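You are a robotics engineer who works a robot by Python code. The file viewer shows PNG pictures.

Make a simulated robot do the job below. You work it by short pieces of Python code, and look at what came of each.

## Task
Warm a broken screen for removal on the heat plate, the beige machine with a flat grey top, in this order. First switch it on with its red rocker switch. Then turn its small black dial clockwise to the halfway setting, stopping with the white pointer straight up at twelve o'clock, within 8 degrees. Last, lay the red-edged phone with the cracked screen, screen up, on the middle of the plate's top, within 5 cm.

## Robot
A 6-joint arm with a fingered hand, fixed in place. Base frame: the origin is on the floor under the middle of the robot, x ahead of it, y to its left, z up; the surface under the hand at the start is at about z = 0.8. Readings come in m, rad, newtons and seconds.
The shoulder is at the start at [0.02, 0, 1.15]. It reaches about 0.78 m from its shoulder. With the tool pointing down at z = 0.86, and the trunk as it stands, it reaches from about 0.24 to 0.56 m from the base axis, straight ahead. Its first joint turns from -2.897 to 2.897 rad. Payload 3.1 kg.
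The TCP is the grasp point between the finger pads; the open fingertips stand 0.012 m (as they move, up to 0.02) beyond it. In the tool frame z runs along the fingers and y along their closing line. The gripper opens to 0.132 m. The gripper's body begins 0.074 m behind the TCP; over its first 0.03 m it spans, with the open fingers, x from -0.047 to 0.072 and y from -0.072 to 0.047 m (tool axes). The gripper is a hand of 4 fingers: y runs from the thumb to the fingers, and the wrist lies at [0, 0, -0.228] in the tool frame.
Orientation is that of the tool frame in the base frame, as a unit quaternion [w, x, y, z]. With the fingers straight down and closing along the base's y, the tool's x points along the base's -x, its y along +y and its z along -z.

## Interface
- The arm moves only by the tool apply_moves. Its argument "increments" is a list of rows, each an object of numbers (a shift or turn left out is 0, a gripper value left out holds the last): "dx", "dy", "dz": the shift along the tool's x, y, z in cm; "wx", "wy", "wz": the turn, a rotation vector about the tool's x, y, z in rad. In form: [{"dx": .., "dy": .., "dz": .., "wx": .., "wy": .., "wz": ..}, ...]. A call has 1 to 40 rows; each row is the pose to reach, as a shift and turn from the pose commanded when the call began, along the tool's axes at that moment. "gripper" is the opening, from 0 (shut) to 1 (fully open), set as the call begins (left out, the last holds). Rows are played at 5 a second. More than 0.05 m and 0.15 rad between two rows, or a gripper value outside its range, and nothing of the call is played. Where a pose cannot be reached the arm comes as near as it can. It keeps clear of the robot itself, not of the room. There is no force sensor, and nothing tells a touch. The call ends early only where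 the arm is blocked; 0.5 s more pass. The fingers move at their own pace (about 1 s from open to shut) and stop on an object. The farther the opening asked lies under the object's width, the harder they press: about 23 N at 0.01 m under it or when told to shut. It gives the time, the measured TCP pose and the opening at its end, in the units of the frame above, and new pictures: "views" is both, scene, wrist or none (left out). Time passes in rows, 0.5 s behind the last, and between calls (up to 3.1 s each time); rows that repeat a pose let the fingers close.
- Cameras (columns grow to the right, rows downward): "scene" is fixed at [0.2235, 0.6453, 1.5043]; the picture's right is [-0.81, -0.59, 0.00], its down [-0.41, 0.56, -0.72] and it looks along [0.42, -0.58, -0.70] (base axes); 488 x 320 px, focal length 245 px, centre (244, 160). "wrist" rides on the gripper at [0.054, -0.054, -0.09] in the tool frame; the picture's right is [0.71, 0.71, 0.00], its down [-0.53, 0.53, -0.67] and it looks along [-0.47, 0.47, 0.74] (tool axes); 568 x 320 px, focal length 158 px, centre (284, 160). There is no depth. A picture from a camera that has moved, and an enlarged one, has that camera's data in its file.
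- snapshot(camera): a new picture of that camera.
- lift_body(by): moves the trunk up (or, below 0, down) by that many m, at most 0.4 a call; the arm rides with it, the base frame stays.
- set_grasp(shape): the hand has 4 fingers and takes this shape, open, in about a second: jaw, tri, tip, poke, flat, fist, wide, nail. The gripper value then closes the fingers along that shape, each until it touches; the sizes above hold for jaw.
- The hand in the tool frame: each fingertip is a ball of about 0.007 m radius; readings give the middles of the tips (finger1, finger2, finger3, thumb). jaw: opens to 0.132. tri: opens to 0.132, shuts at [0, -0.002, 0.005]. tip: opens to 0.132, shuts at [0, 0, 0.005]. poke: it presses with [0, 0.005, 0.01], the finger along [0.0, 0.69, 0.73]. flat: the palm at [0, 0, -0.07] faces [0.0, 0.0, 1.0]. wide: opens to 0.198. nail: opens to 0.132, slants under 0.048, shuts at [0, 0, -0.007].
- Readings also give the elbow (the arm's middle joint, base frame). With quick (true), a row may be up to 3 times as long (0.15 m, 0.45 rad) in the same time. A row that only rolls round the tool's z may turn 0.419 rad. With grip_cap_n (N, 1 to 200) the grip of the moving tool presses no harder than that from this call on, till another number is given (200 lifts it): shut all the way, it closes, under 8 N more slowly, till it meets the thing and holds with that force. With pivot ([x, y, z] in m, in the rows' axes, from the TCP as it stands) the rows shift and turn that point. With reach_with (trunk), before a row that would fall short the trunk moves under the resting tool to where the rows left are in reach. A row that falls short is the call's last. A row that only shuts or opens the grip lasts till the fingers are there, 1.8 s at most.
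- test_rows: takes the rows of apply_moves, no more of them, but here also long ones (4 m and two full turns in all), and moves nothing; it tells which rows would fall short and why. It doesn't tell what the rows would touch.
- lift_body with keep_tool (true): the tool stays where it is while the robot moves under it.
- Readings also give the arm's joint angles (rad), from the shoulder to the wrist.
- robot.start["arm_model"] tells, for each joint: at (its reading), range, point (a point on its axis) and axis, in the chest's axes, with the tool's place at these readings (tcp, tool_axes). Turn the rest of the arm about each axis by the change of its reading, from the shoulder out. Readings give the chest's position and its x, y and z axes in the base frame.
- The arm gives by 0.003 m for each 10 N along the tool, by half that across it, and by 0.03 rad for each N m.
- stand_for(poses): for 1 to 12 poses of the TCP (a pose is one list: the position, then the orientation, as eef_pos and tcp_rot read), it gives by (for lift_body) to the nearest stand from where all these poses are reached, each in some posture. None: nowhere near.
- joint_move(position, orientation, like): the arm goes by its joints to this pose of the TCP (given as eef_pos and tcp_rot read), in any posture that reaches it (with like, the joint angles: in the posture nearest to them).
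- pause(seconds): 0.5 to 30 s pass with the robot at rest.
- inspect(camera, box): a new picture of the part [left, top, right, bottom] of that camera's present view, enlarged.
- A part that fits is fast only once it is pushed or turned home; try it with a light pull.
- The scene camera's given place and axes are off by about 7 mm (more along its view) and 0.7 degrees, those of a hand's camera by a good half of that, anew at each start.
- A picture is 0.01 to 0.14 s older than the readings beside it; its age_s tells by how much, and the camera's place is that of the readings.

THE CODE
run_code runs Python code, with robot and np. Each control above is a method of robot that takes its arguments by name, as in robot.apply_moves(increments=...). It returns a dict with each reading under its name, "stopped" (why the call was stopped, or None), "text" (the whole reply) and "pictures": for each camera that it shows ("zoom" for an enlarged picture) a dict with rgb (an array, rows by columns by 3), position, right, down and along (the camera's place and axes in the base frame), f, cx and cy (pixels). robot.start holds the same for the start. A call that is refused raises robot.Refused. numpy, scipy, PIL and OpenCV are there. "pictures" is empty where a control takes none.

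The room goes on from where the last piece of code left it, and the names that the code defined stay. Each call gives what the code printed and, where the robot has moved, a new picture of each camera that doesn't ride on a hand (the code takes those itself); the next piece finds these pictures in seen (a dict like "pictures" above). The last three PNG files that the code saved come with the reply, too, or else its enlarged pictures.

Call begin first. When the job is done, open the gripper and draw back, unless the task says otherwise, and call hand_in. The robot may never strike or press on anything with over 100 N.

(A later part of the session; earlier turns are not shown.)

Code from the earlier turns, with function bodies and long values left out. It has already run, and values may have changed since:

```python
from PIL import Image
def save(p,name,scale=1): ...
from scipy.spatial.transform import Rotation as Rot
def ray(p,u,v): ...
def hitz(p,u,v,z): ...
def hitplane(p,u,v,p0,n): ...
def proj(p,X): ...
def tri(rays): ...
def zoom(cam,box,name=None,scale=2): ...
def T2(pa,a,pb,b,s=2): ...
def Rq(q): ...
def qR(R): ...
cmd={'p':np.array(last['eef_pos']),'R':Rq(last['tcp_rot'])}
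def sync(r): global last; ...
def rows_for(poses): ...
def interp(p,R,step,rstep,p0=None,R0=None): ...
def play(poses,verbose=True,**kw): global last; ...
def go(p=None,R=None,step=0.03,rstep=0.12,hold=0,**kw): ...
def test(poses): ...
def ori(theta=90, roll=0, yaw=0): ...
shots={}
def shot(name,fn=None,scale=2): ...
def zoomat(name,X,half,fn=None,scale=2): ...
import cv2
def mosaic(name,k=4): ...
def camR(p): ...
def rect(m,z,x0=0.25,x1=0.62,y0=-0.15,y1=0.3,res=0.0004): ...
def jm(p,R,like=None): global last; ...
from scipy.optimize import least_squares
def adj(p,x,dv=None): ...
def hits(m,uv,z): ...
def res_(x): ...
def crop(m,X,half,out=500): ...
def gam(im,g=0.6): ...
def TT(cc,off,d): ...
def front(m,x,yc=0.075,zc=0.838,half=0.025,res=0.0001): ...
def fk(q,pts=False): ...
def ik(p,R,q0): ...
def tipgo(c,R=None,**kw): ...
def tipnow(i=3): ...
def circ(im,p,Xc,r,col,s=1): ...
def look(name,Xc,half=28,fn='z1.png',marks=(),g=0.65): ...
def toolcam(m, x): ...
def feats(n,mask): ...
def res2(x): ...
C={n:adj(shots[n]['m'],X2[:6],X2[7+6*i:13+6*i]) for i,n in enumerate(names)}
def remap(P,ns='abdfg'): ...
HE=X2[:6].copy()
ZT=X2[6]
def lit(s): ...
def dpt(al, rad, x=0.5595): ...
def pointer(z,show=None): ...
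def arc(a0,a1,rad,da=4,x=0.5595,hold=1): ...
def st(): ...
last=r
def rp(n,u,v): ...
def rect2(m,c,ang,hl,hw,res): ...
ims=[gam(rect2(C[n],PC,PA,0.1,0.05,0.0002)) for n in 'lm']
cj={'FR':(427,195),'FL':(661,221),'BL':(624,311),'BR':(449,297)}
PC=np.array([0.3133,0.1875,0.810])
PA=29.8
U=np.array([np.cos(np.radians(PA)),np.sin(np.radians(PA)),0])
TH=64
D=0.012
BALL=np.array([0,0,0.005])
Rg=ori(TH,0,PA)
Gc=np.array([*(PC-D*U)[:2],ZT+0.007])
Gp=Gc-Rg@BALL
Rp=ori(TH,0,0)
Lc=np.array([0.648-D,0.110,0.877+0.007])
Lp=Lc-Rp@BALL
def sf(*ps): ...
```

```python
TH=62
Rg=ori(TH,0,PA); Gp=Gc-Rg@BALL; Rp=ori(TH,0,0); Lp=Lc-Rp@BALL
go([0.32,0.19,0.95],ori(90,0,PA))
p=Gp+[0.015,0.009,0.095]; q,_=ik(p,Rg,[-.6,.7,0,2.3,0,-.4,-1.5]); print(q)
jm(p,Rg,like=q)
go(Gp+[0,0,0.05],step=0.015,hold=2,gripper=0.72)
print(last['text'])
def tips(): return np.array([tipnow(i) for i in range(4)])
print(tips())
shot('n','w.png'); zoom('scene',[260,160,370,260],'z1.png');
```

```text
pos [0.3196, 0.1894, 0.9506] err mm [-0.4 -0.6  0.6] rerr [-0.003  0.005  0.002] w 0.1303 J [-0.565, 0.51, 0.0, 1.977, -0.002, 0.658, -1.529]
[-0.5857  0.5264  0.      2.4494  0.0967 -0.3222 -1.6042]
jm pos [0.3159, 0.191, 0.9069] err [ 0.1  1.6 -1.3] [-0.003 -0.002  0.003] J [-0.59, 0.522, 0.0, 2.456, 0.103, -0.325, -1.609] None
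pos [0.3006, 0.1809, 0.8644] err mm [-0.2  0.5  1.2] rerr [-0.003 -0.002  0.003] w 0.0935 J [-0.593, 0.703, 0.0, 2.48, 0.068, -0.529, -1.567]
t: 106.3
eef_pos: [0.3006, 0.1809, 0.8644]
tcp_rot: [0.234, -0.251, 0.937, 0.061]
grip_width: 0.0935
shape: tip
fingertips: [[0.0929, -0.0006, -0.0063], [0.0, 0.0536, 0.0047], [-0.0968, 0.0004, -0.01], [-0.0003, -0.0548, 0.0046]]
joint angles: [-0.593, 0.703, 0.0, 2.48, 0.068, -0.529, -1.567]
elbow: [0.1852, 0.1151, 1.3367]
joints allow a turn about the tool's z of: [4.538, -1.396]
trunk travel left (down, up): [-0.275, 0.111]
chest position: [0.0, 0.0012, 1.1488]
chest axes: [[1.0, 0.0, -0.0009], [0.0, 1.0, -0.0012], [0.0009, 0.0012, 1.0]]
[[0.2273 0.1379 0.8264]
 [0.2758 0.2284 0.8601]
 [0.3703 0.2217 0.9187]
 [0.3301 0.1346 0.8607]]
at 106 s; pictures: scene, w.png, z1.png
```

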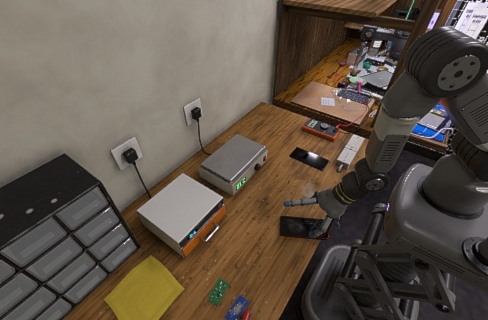

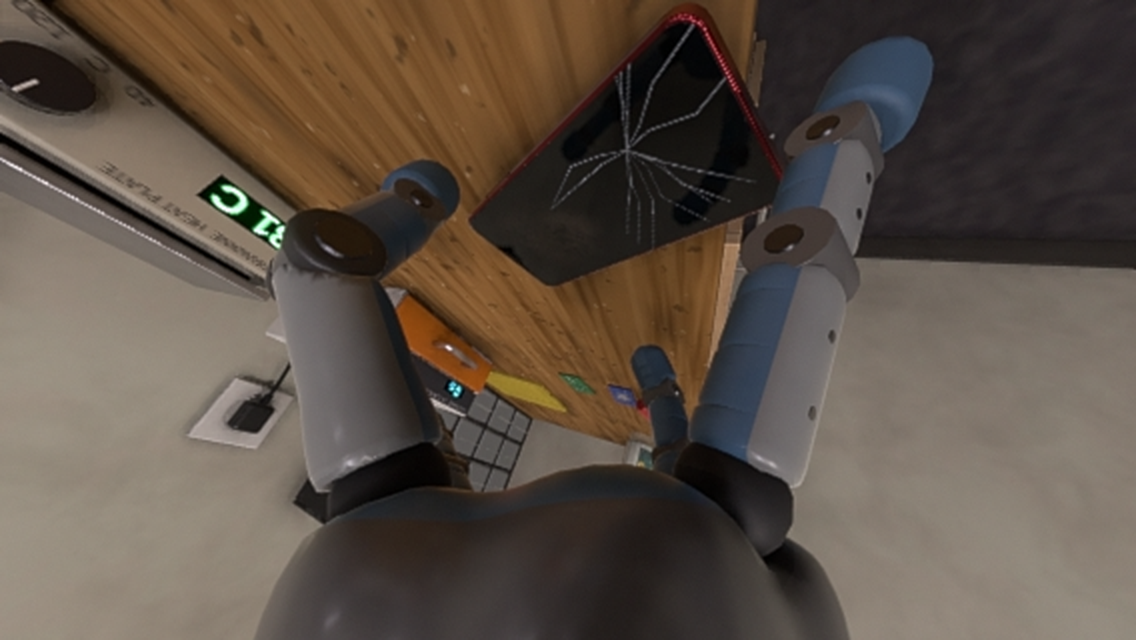

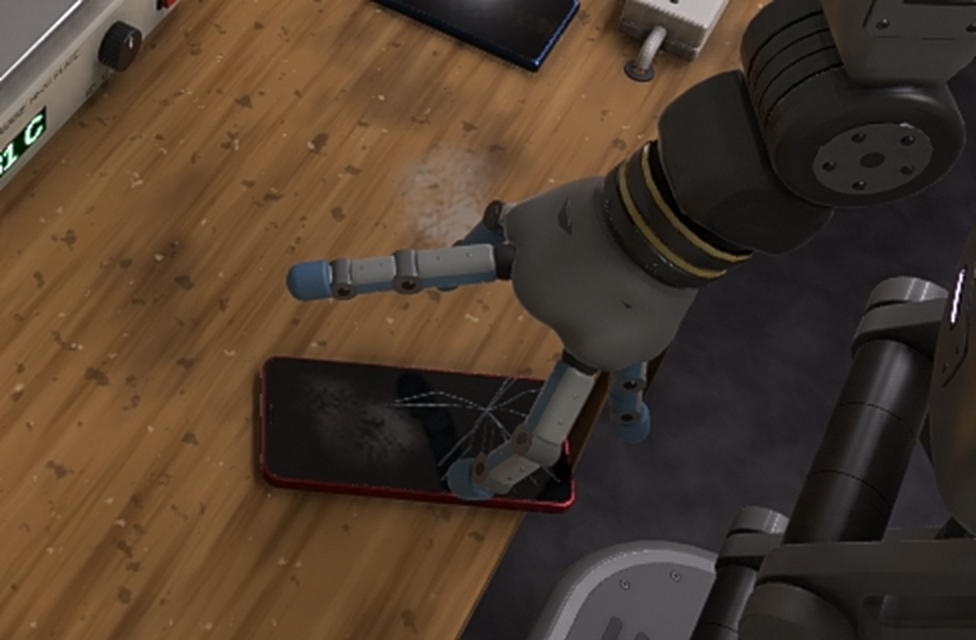

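```python
go(Gp+[0,0,0.015],step=0.008,hold=1); print(tips())
shot('n','w.png')
go(Gp+[0,0,0.001],step=0.004,hold=1); print(tips(),last['fingertips'])
shot('o','w2.png'); zoom('scene',[270,195,350,250],'z1.png');
```

```text
pos [0.2999, 0.1802, 0.8288] err mm [-0.9 -0.2  0.6] rerr [-0.003 -0.002  0.003] w 0.0946 J [-0.593, 0.862, 0.0, 2.421, 0.058, -0.628, -1.555]
[[0.2268 0.1386 0.7912]
 [0.2751 0.2277 0.8245]
 [0.3703 0.2208 0.8813]
 [0.3294 0.1339 0.8251]]
pos [0.302, 0.1803, 0.8149] err mm [ 1.2 -0.1  0.7] rerr [-0.003 -0.002  0.003] w 0.0946 J [-0.593, 0.92, 0.0, 2.393, 0.056, -0.66, -1.553]
[[0.2289 0.1387 0.7773]
 [0.2772 0.2278 0.8106]
 [0.3724 0.2209 0.8674]
 [0.3315 0.134  0.8112]] [[0.0919, 0.0006, -0.0063], [0.0, 0.0536, 0.0047], [-0.0964, -0.0001, -0.0082], [-0.0003, -0.0548, 0.0046]]
at 109 s; pictures: scene, w.png, w2.png, z1.png
```

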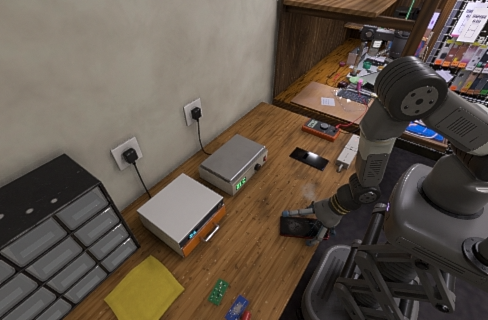

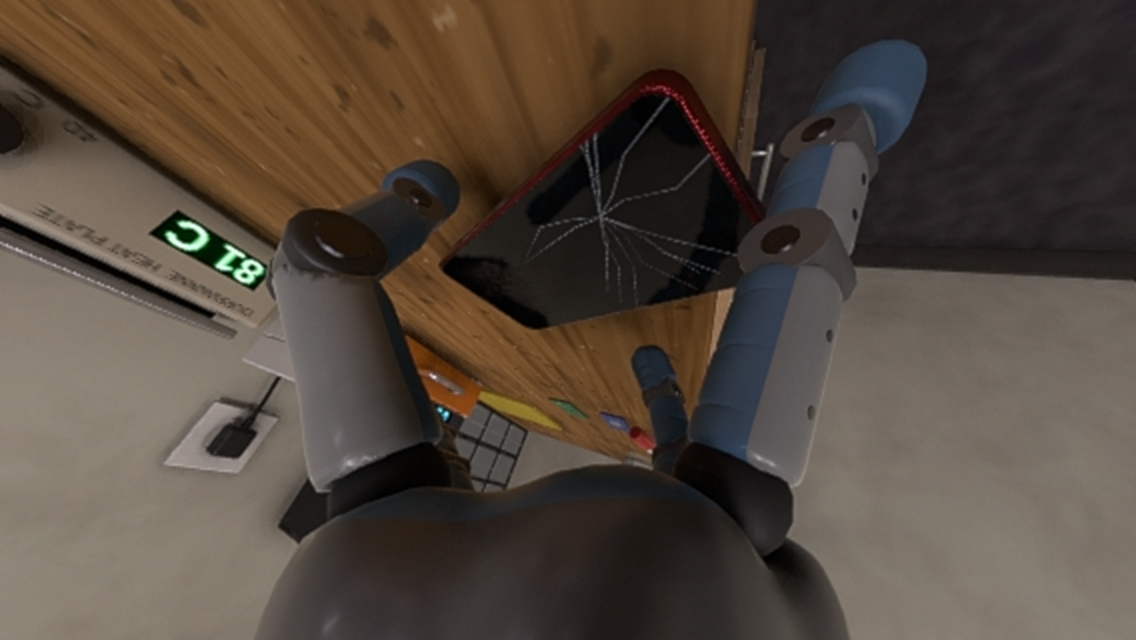

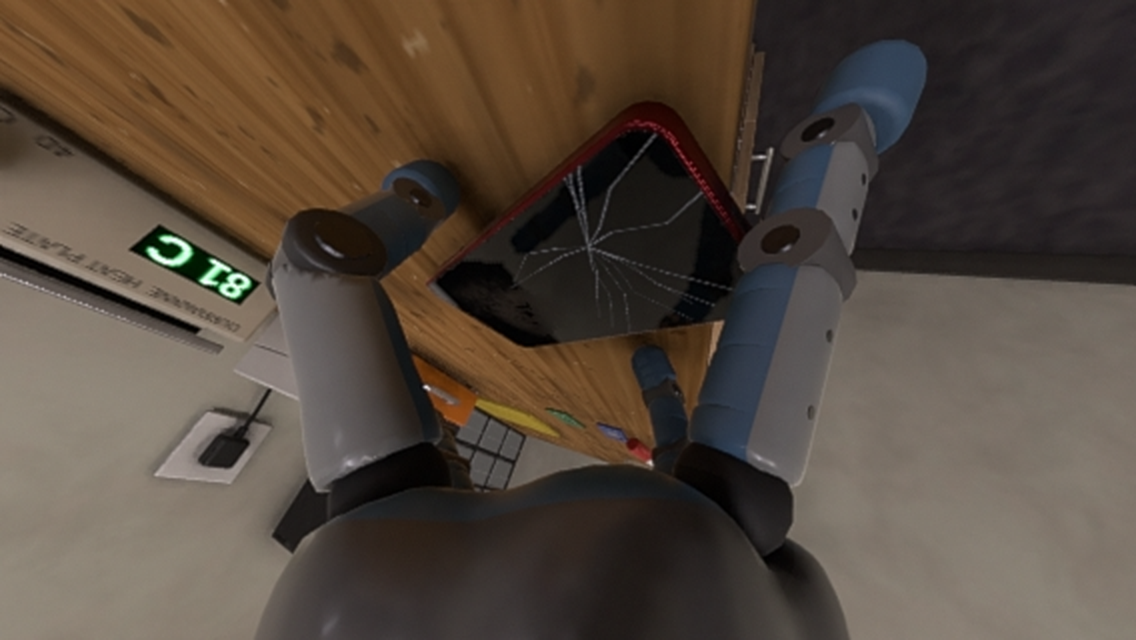

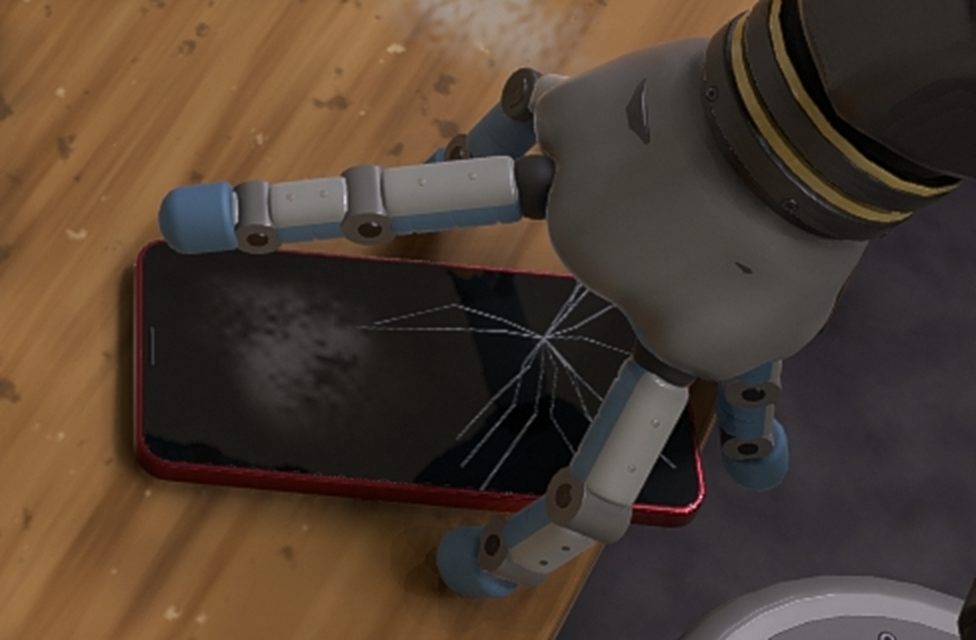

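```python
go(hold=2,gripper=0.63,grip_cap_n=15)
for dz in (0.0,-0.0012,-0.0024):
    go(Gp+[0,0,dz],step=0.004,hold=1); print(tips()[[1,3]].round(4).tolist(),last['fingertips'])
shot('o'); zoomat('o',tipnow(3),30,'z2.png'); zoom('scene',[290,215,340,248],'z1.png');
```

```text
pos [0.3018, 0.1801, 0.8149] err mm [ 1.  -0.3  0.7] rerr [-0.003 -0.002  0.003] w 0.0822 J [-0.593, 0.92, 0.0, 2.393, 0.056, -0.658, -1.553]
pos [0.3008, 0.1797, 0.8132] err mm [-0.  -0.7  0. ] rerr [-0.003 -0.002  0.003] w 0.0825 J [-0.593, 0.929, 0.0, 2.388, 0.054, -0.661, -1.553]
[[0.2789, 0.2224, 0.8089], [0.3265, 0.1391, 0.8088]] [[0.0919, 0.0006, -0.0063], [-0.0001, 0.0479, 0.0048], [-0.0964, -0.0001, -0.0082], [0.0004, -0.048, 0.0049]]
pos [0.3007, 0.1799, 0.8128] err mm [-0.1 -0.5  0.8] rerr [-0.001 -0.001  0.003] w 0.0821 J [-0.593, 0.93, 0.0, 2.388, 0.052, -0.663, -1.55]
[[0.2788, 0.2226, 0.8085], [0.3264, 0.1393, 0.8083]] [[0.0919, 0.0006, -0.0063], [-0.0001, 0.0479, 0.0048], [-0.0964, -0.0001, -0.0082], [0.0004, -0.048, 0.0049]]
pos [0.3012, 0.1801, 0.8124] err mm [ 0.4 -0.3  1.6] rerr [0.003 0.    0.002] w 0.0824 J [-0.588, 0.934, 0.0, 2.386, 0.044, -0.667, -1.546]
[[0.2793, 0.2228, 0.8084], [0.3268, 0.1395, 0.8077]] [[0.0919, 0.0006, -0.0063], [-0.0001, 0.0479, 0.0048], [-0.0964, -0.0001, -0.0082], [0.0004, -0.048, 0.0049]]
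at 112 s; pictures: scene, z2.png, z1.png
```

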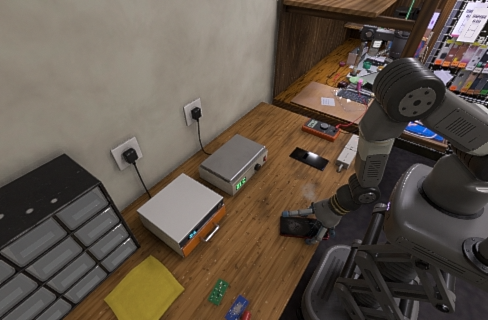

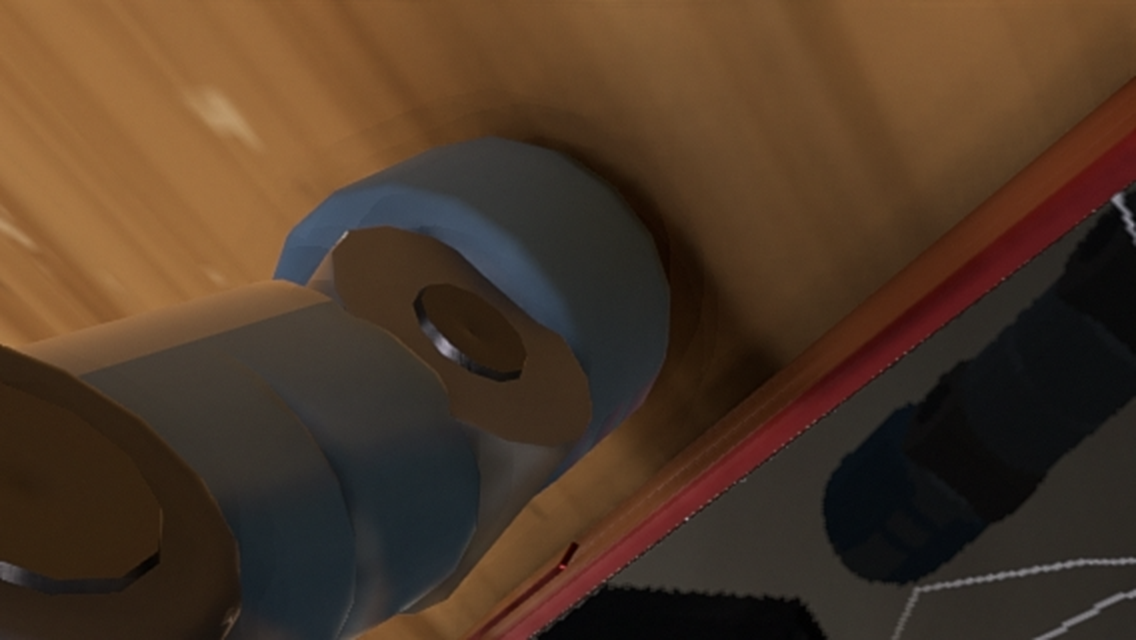

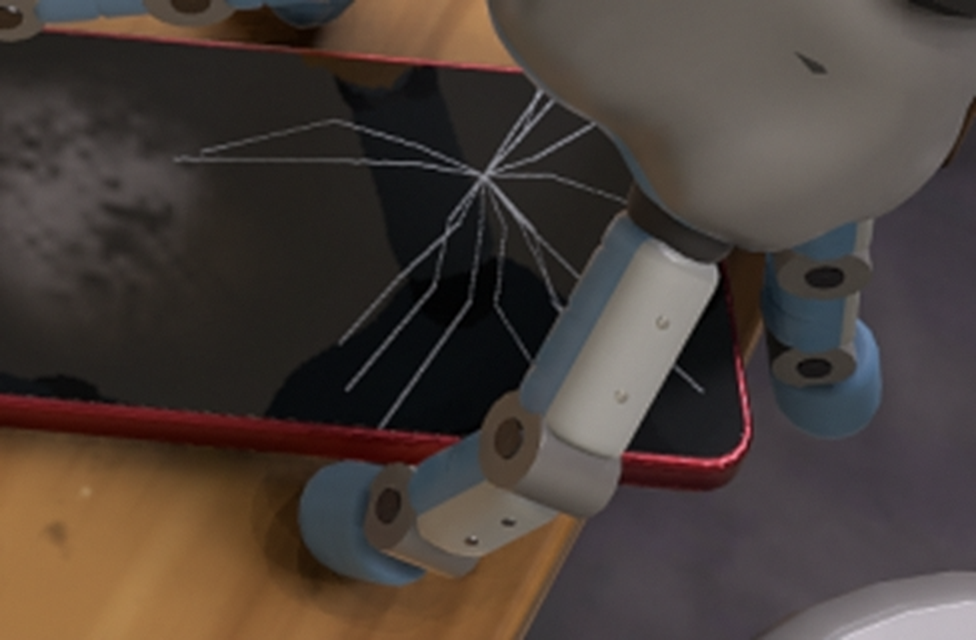

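```python
go(Gp+[0,0,-0.001],hold=0)
go(hold=7,gripper=0.0,grip_cap_n=15); print(last['fingertips'])
shot('p','w.png')
go(Gp+[0,0,0.008],step=0.002,hold=2); print(last['fingertips'])
shot('q','w2.png'); zoom('scene',[270,195,350,250],'z1.png');
```

```text
pos [0.3003, 0.1811, 0.8135] err mm [-0.5  0.7  1.3] rerr [0.003 0.002 0.002] w 0.0833 J [-0.588, 0.929, 0.0, 2.388, 0.045, -0.663, -1.546]
pos [0.3003, 0.1812, 0.8133] err mm [-0.5  0.8  1.1] rerr [-0.002  0.003  0.001] w 0.0659 J [-0.592, 0.93, 0.0, 2.388, 0.051, -0.663, -1.55]
[[0.0849, 0.0001, 0.0002], [0.0004, 0.041, 0.0049], [-0.0764, 0.0003, 0.0027], [0.0002, -0.0377, 0.0052]]
pos [0.3018, 0.1796, 0.8208] err mm [ 1.  -0.8 -0.4] rerr [-0.002  0.003  0.003] w 0.057 J [-0.59, 0.894, 0.0, 2.405, 0.054, -0.644, -1.555]
[[0.0849, 0.0001, 0.0002], [-0.0002, 0.0341, 0.0057], [-0.0752, -0.0004, 0.0048], [0.0002, -0.0327, 0.0041]]
at 117 s; pictures: scene, w.png, w2.png, z1.png
```

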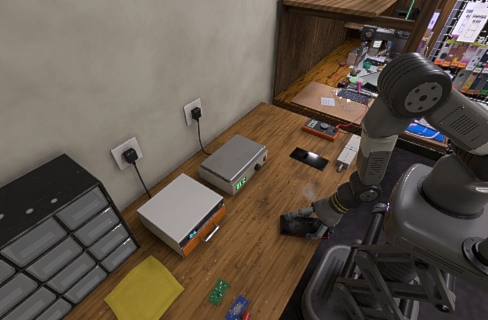

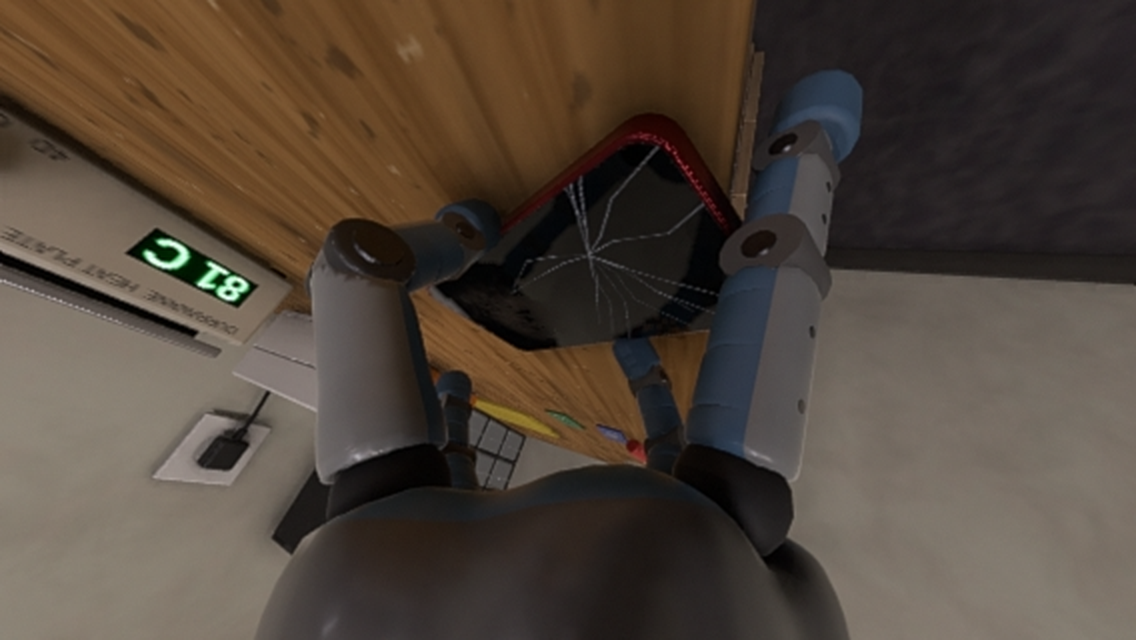

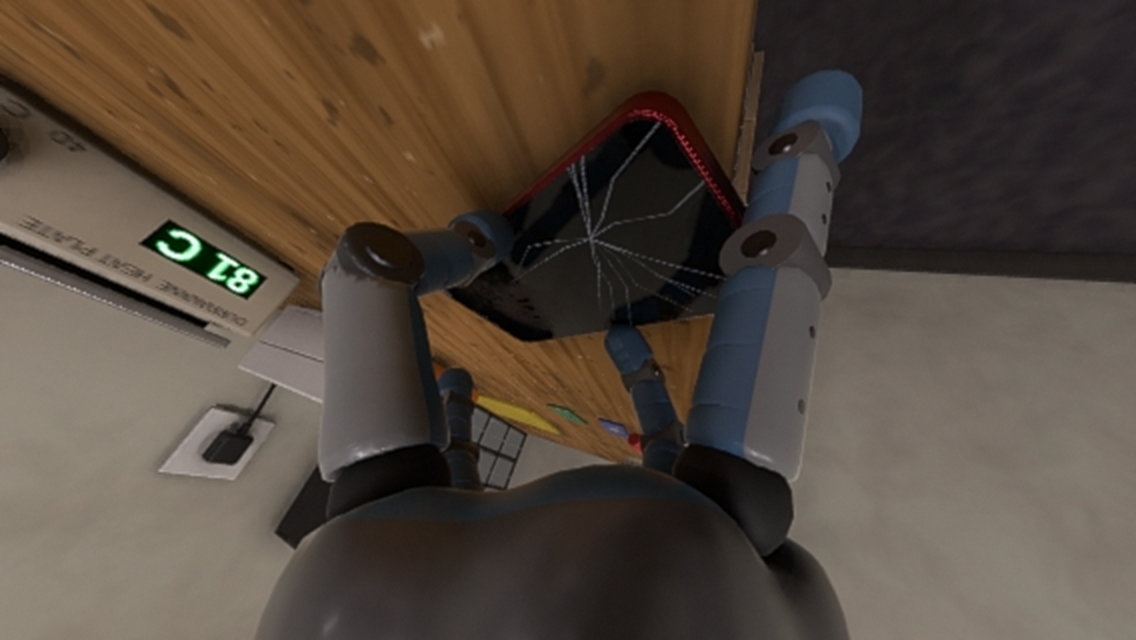

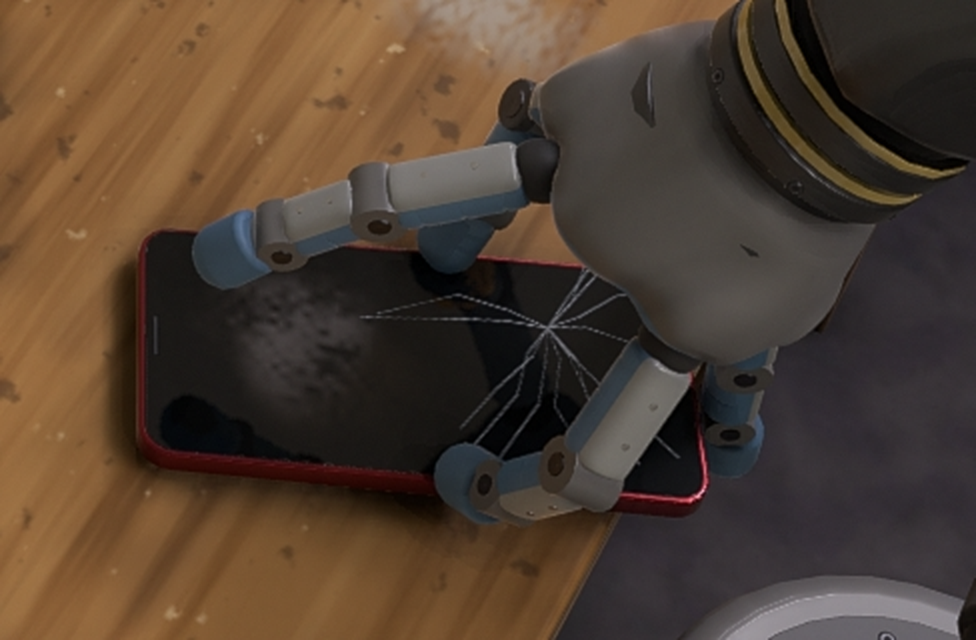

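```python
go(hold=4,gripper=0.72)
go(Gp+[0,0,0.03],step=0.008,hold=2); print(last['fingertips'])
mosaic('r'); C['r']=adj(shots['r']['m'],HE)
im=gam(rect2(C['r'],PC,PA,0.1,0.05,0.0002)); cv2.rectangle(im,(500-367,250-175),(500+367,250+175),(0,255,0),1)
Image.fromarray(im).save('rect.png')
zoomat('r',PC-0.06*U+[0.017,-0.03,-0.004],27,'z1.png')
zoom('scene',[270,195,350,250],'z2.png');
```

```text
pos [0.3016, 0.1799, 0.8211] err mm [ 0.8 -0.5 -0.1] rerr [-0.002  0.001  0.003] w 0.0954 J [-0.592, 0.894, 0.0, 2.405, 0.056, -0.644, -1.555]
pos [0.2995, 0.1798, 0.8435] err mm [-1.3 -0.6  0.3] rerr [-0.002  0.003  0.003] w 0.0954 J [-0.595, 0.796, 0.0, 2.449, 0.063, -0.59, -1.56]
[[0.093, -0.0006, -0.007], [0.0003, 0.053, 0.0047], [-0.0962, 0.0007, -0.0091], [0.0001, -0.0548, 0.0062]]
at 120 s; pictures: scene, rect.png, z1.png, z2.png
```

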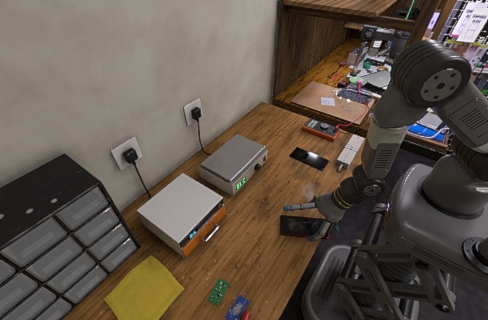

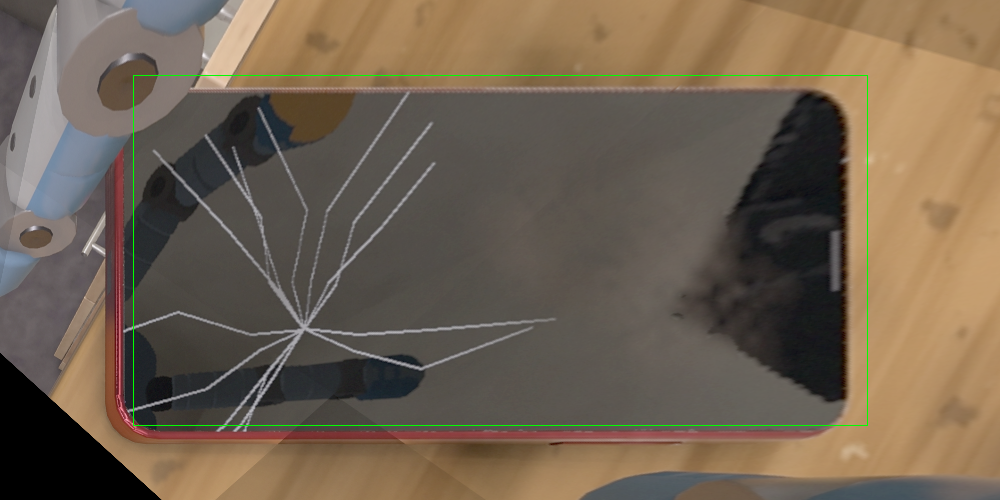

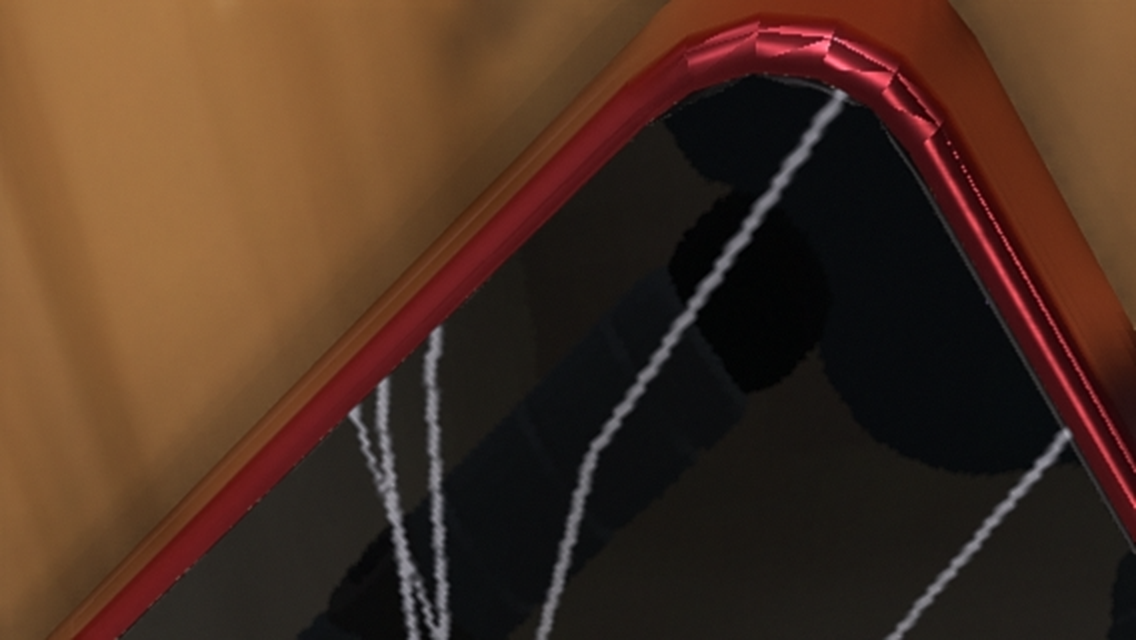

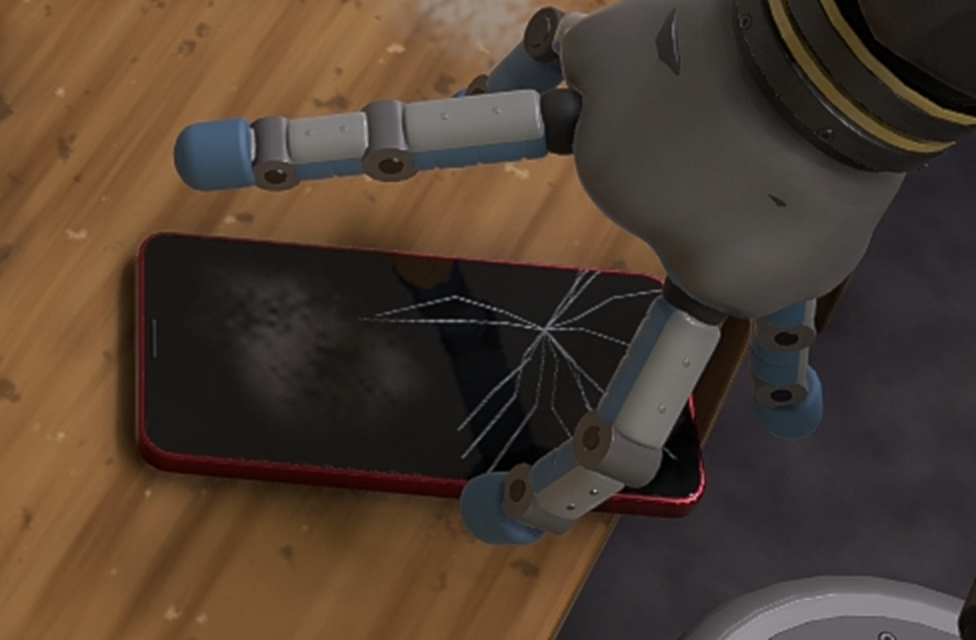

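```python
V=np.array([-U[1],U[0],0]); PC=PC-0.0025*V; D=0.010
Gc=np.array([*(PC-D*U)[:2],ZT+0.007]); Gp=Gc-Rg@BALL
go(Gp+[0,0,0.01],step=0.008,gripper=0.61)
go(Gp+[0,0,-0.0035],step=0.003,hold=1); print(tips()[[1,3]].round(4).tolist(),last['fingertips'])
go(hold=8,gripper=0.47,grip_cap_n=7); print(tips()[[1,3]].round(4).tolist(),last['fingertips'])
shot('p'); zoomat('p',(tipnow(3)+tipnow(1))/2,60,'w.png')
go(Gp+[0,0,0.008],step=0.004,hold=1); print(tips()[[1,3]].round(4).tolist(),last['fingertips'])
shot('q'); zoomat('q',(tipnow(3)+tipnow(1))/2,60,'w2.png'); zoom('scene',[270,195,350,250],'z1.png');
```

```text
pos [0.3039, 0.1783, 0.8217] err mm [ 0.1 -0.9 -1.5] rerr [-0.002  0.001  0.003] w 0.0796 J [-0.581, 0.883, 0.0, 2.405, 0.047, -0.635, -1.559]
pos [0.3042, 0.1802, 0.8121] err mm [0.4 1.  2.4] rerr [0.003 0.    0.002] w 0.0797 J [-0.579, 0.934, 0.0, 2.379, 0.04, -0.661, -1.552]
[[0.2836, 0.2213, 0.8082], [0.3299, 0.1406, 0.8062]] [[0.0953, 0.0009, -0.0083], [-0.0005, 0.0459, 0.0048], [-0.0893, -0.0001, -0.0036], [0.0005, -0.0472, 0.0063]]
pos [0.3039, 0.1806, 0.8121] err mm [0.1 1.4 2.4] rerr [ 0.005 -0.001  0.004] w 0.0672 J [-0.579, 0.934, 0.0, 2.381, 0.035, -0.667, -1.548]
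[[0.2839, 0.2187, 0.8079], [0.3248, 0.1486, 0.8076]] [[0.0794, 0.0009, 0.0016], [0.0005, 0.043, 0.0047], [-0.0795, -0.0003, 0.0021], [0.0003, -0.0382, 0.0048]]
pos [0.3042, 0.1795, 0.8216] err mm [0.4 0.3 0.4] rerr [-0.002  0.003  0.001] w 0.0659 J [-0.579, 0.892, 0.0, 2.402, 0.045, -0.639, -1.557]
[[0.2856, 0.216, 0.8172], [0.3256, 0.1469, 0.8169]] [[0.0782, 0.0002, 0.0027], [0.0003, 0.0409, 0.0048], [-0.078, 0.0007, 0.003], [0.0001, -0.0389, 0.0053]]
at 126 s; pictures: scene, w.png, w2.png, z1.png
```

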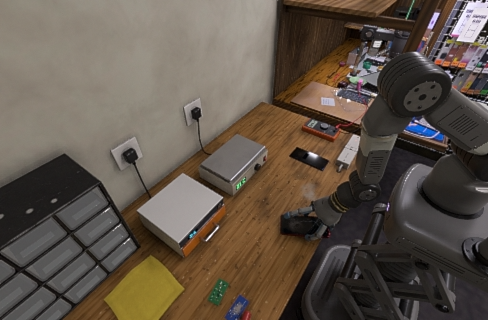

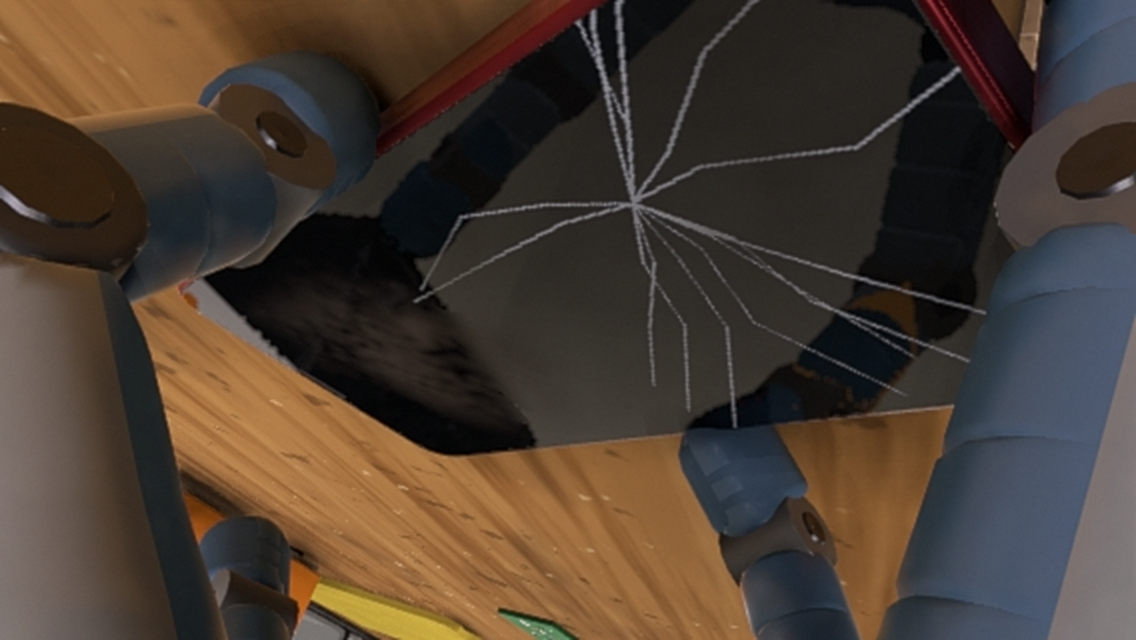

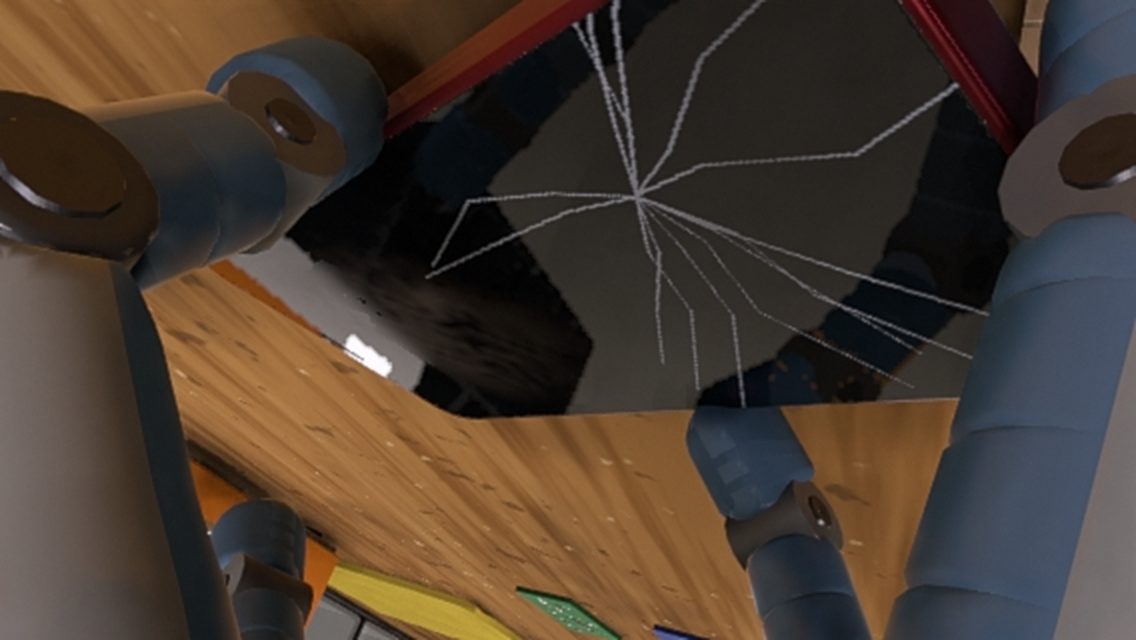

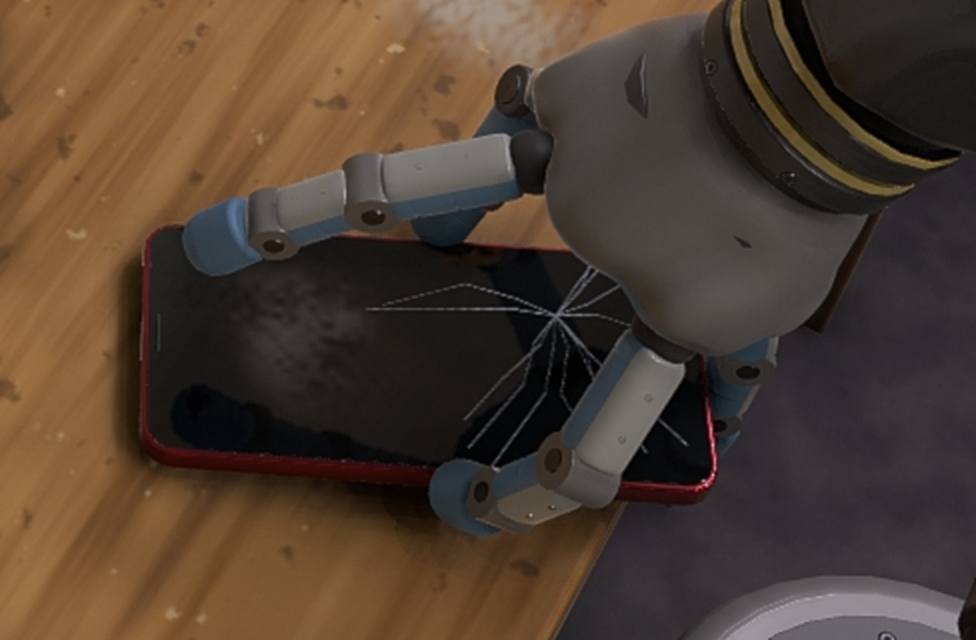

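```python
obj=np.array([(318,814),(570,809),(434,857),(190,797),(217,874),(451,651),(450,611),(276,592)],float)
obj=np.c_[(obj[:,0]-502)*0.0002,-(obj[:,1]-749)*0.0002,np.zeros(len(obj))]
obj=obj@Rot.from_euler('z',0.8,degrees=True).as_matrix().T
def pnp(z,uv,x0):
    f=lambda x:(np.array([proj(z,x[:3]+Rot.from_rotvec(x[3:]).apply(o)) for o in obj])-uv).ravel()
    s=least_squares(f,x0,x_scale=[.001]*3+[.01]*3); return s.x,np.abs(s.fun).max()
def rep(x): return 'centre %s yaw/pitch/roll %s'%(x[:3].round(4),Rot.from_rotvec(x[3:]).as_euler('ZYX',degrees=True).round(1))
x0=np.r_[PC,0,0,np.radians(PA)]
uvp=np.array([(634,203),(416,301),(461,217),(858,147),(706,50),(654,386),(689,410),(905,394)])/2
uvq=np.array([(638,195),(428,277),(467,203),(857,153),(703,58),(663,363),(698,389),(912,386)])/2
xp,e=pnp(adj(shots['p']['z'][0],HE),uvp,x0); print(rep(xp),e)
xq,e=pnp(adj(shots['q']['z'][0],HE),uvq,x0); print(rep(xq),e)
zq=shots['q']['z'][0]; s_=zq['f']/158.4
boxq=[284-zq['cx']/s_,160-zq['cy']/s_]; boxq+= [boxq[0]+568/s_,boxq[1]+320/s_]; print(boxq)
def cracks(im):
    g=cv2.cvtColor(im,cv2.COLOR_RGB2GRAY); t=cv2.morphologyEx(g,cv2.MORPH_TOPHAT,np.ones((5,5),'u1')).astype('f4'); return cv2.GaussianBlur(t,(0,0),2)
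def track(fn=None):
    z=zoom('wrist',np.round(boxq),fn)
    a,b=cracks(zq['rgb']),cracks(z['rgb']); mk=np.zeros(a.shape,'u1')
    cv2.fillPoly(mk,[np.array([(205,142),(230,92),(292,25),(380,5),(465,45),(480,150),(462,195),(330,192)])],255)
    global Hh
    c,Hh=cv2.findTransformECC(a*(mk>0),b,Hh,cv2.MOTION_HOMOGRAPHY,(3,200,1e-6),mk,1)
    uv=cv2.perspectiveTransform(uvq[None].astype('f4'),Hh)[0]
    x,e=pnp(adj(z,HE),uv,np.r_[np.array(last['eef_pos']),0,0,0.3]); print('cc %.2f'%c,'px shift',(uv-uvq)[[0,1,3,6]].round(1).tolist(),rep(x),'w',last['grip_width']); return x
Hh=np.eye(3,dtype='f4')
track()
last=robot.pause(seconds=4); track('w.png'); print(last['fingertips'])
```

```text
centre [0.3118 0.1893 0.8092] yaw/pitch/roll [29.1  0.1  0. ] 1.0963022843608314
centre [0.3122 0.1862 0.8154] yaw/pitch/roll [28.8  4.  -1.7] 1.512615729134481
[177.96239640066304, 91.99640066303574, 391.01283447785937, 212.02481648117453]
cc 1.00 px shift [[-0.0, 0.0], [-0.0, 0.0], [0.0, -0.0], [-0.0, -0.0]] centre [0.3122 0.1862 0.8154] yaw/pitch/roll [28.8  4.  -1.7] w 0.0659
cc 0.99 px shift [[-0.3, 0.6], [0.2, -0.4], [-0.5, 1.3], [0.0, 0.1]] centre [0.3123 0.1863 0.8154] yaw/pitch/roll [28.8  4.4 -1.7] w 0.0659
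[[0.0782, 0.0002, 0.0027], [0.0003, 0.0409, 0.0048], [-0.078, 0.0007, 0.003], [0.0001, -0.0389, 0.0053]]
at 130 s; pictures: scene, w.png
```

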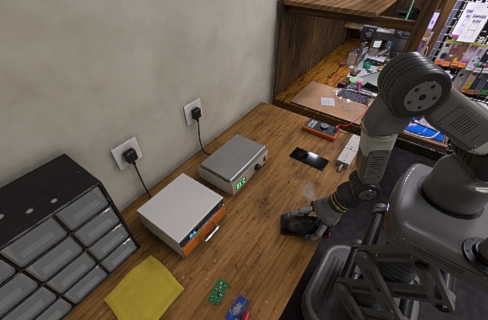

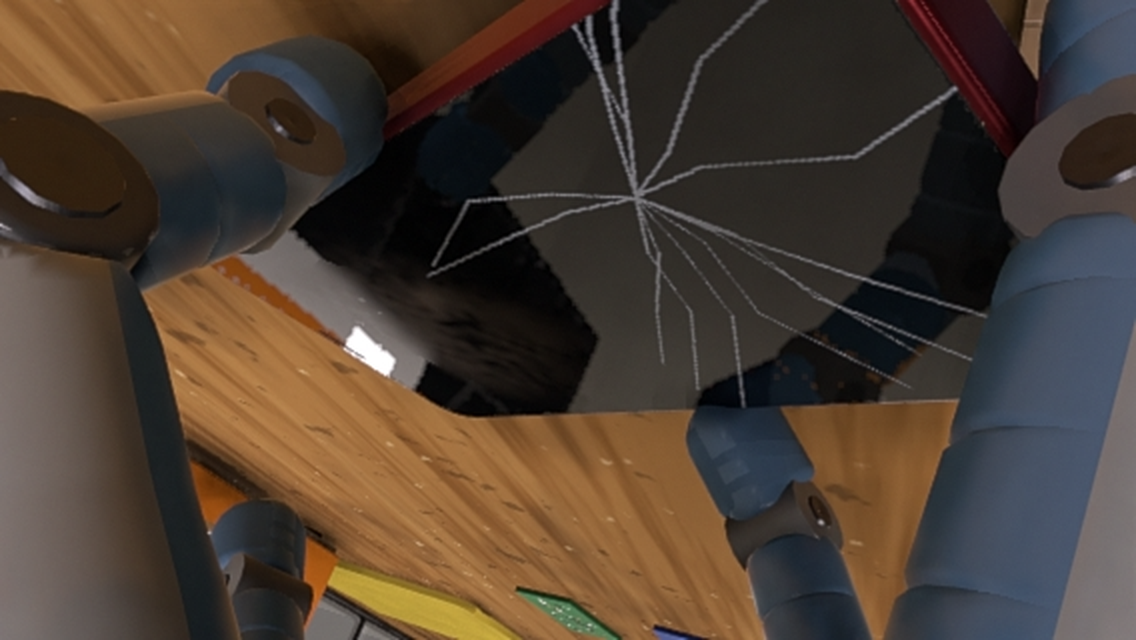

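```python
go(Gp+[0,0,0.006]-0.012*U,step=0.003,hold=1); track()
go(Gp+[0,0,-0.001]-0.012*U,step=0.002,hold=1); x=track()
go(hold=5,gripper=0.63)
go(cmd['p']+[0,0,0.004],step=0.002,hold=1); print(last['fingertips'])
shot('p'); z=adj(zoomat('p',(tipnow(3)+tipnow(1))/2,60,'w.png'),HE)
mosaic('r'); C['r']=adj(shots['r']['m'],HE)
PC2=np.array([x[0],x[1],0.8095])
im=gam(rect2(C['r'],PC2,PA,0.1,0.05,0.0002)); cv2.rectangle(im,(500-367,250-175),(500+367,250+175),(0,255,0),1)
Image.fromarray(im).save('rect.png'); zoom('scene',[275,195,355,250],'z1.png');
```

```text
pos [0.2937, 0.1718, 0.8193] err mm [ 0.3 -1.4  0.1] rerr [-0.003  0.001  0.   ] w 0.0659 J [-0.581, 0.904, 0.0, 2.436, 0.044, -0.688, -1.553]
cc 0.99 px shift [[-0.7, 0.3], [-1.3, 1.2], [-0.4, -0.4], [-0.8, 2.0]] centre [0.3023 0.1802 0.8137] yaw/pitch/roll [28.9  3.8 -1.3] w 0.0659
pos [0.2936, 0.173, 0.8136] err mm [ 0.2 -0.2  1.4] rerr [0.    0.001 0.004] w 0.0661 J [-0.583, 0.932, 0.0, 2.424, 0.042, -0.703, -1.55]
cc 0.98 px shift [[1.1, -6.2], [-3.3, 4.5], [2.3, -14.2], [-1.6, 2.5]] centre [0.3022 0.1817 0.8091] yaw/pitch/roll [28.9  0.1 -0.6] w 0.0661
pos [0.2929, 0.1734, 0.8128] err mm [-0.5  0.2  0.6] rerr [0.    0.001 0.004] w 0.0864 J [-0.585, 0.934, 0.0, 2.426, 0.042, -0.707, -1.548]
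pos [0.2932, 0.175, 0.8157] err mm [-0.2  1.8 -0.5] rerr [-0.001  0.001  0.003] w 0.0836 J [-0.585, 0.92, 0.0, 2.429, 0.047, -0.695, -1.553]
[[0.0963, 0.0007, -0.0092], [0.0005, 0.0473, 0.0055], [-0.0961, 0.0009, -0.0091], [0.0004, -0.0478, 0.0059]]
at 136 s; pictures: scene, w.png, rect.png, z1.png
```

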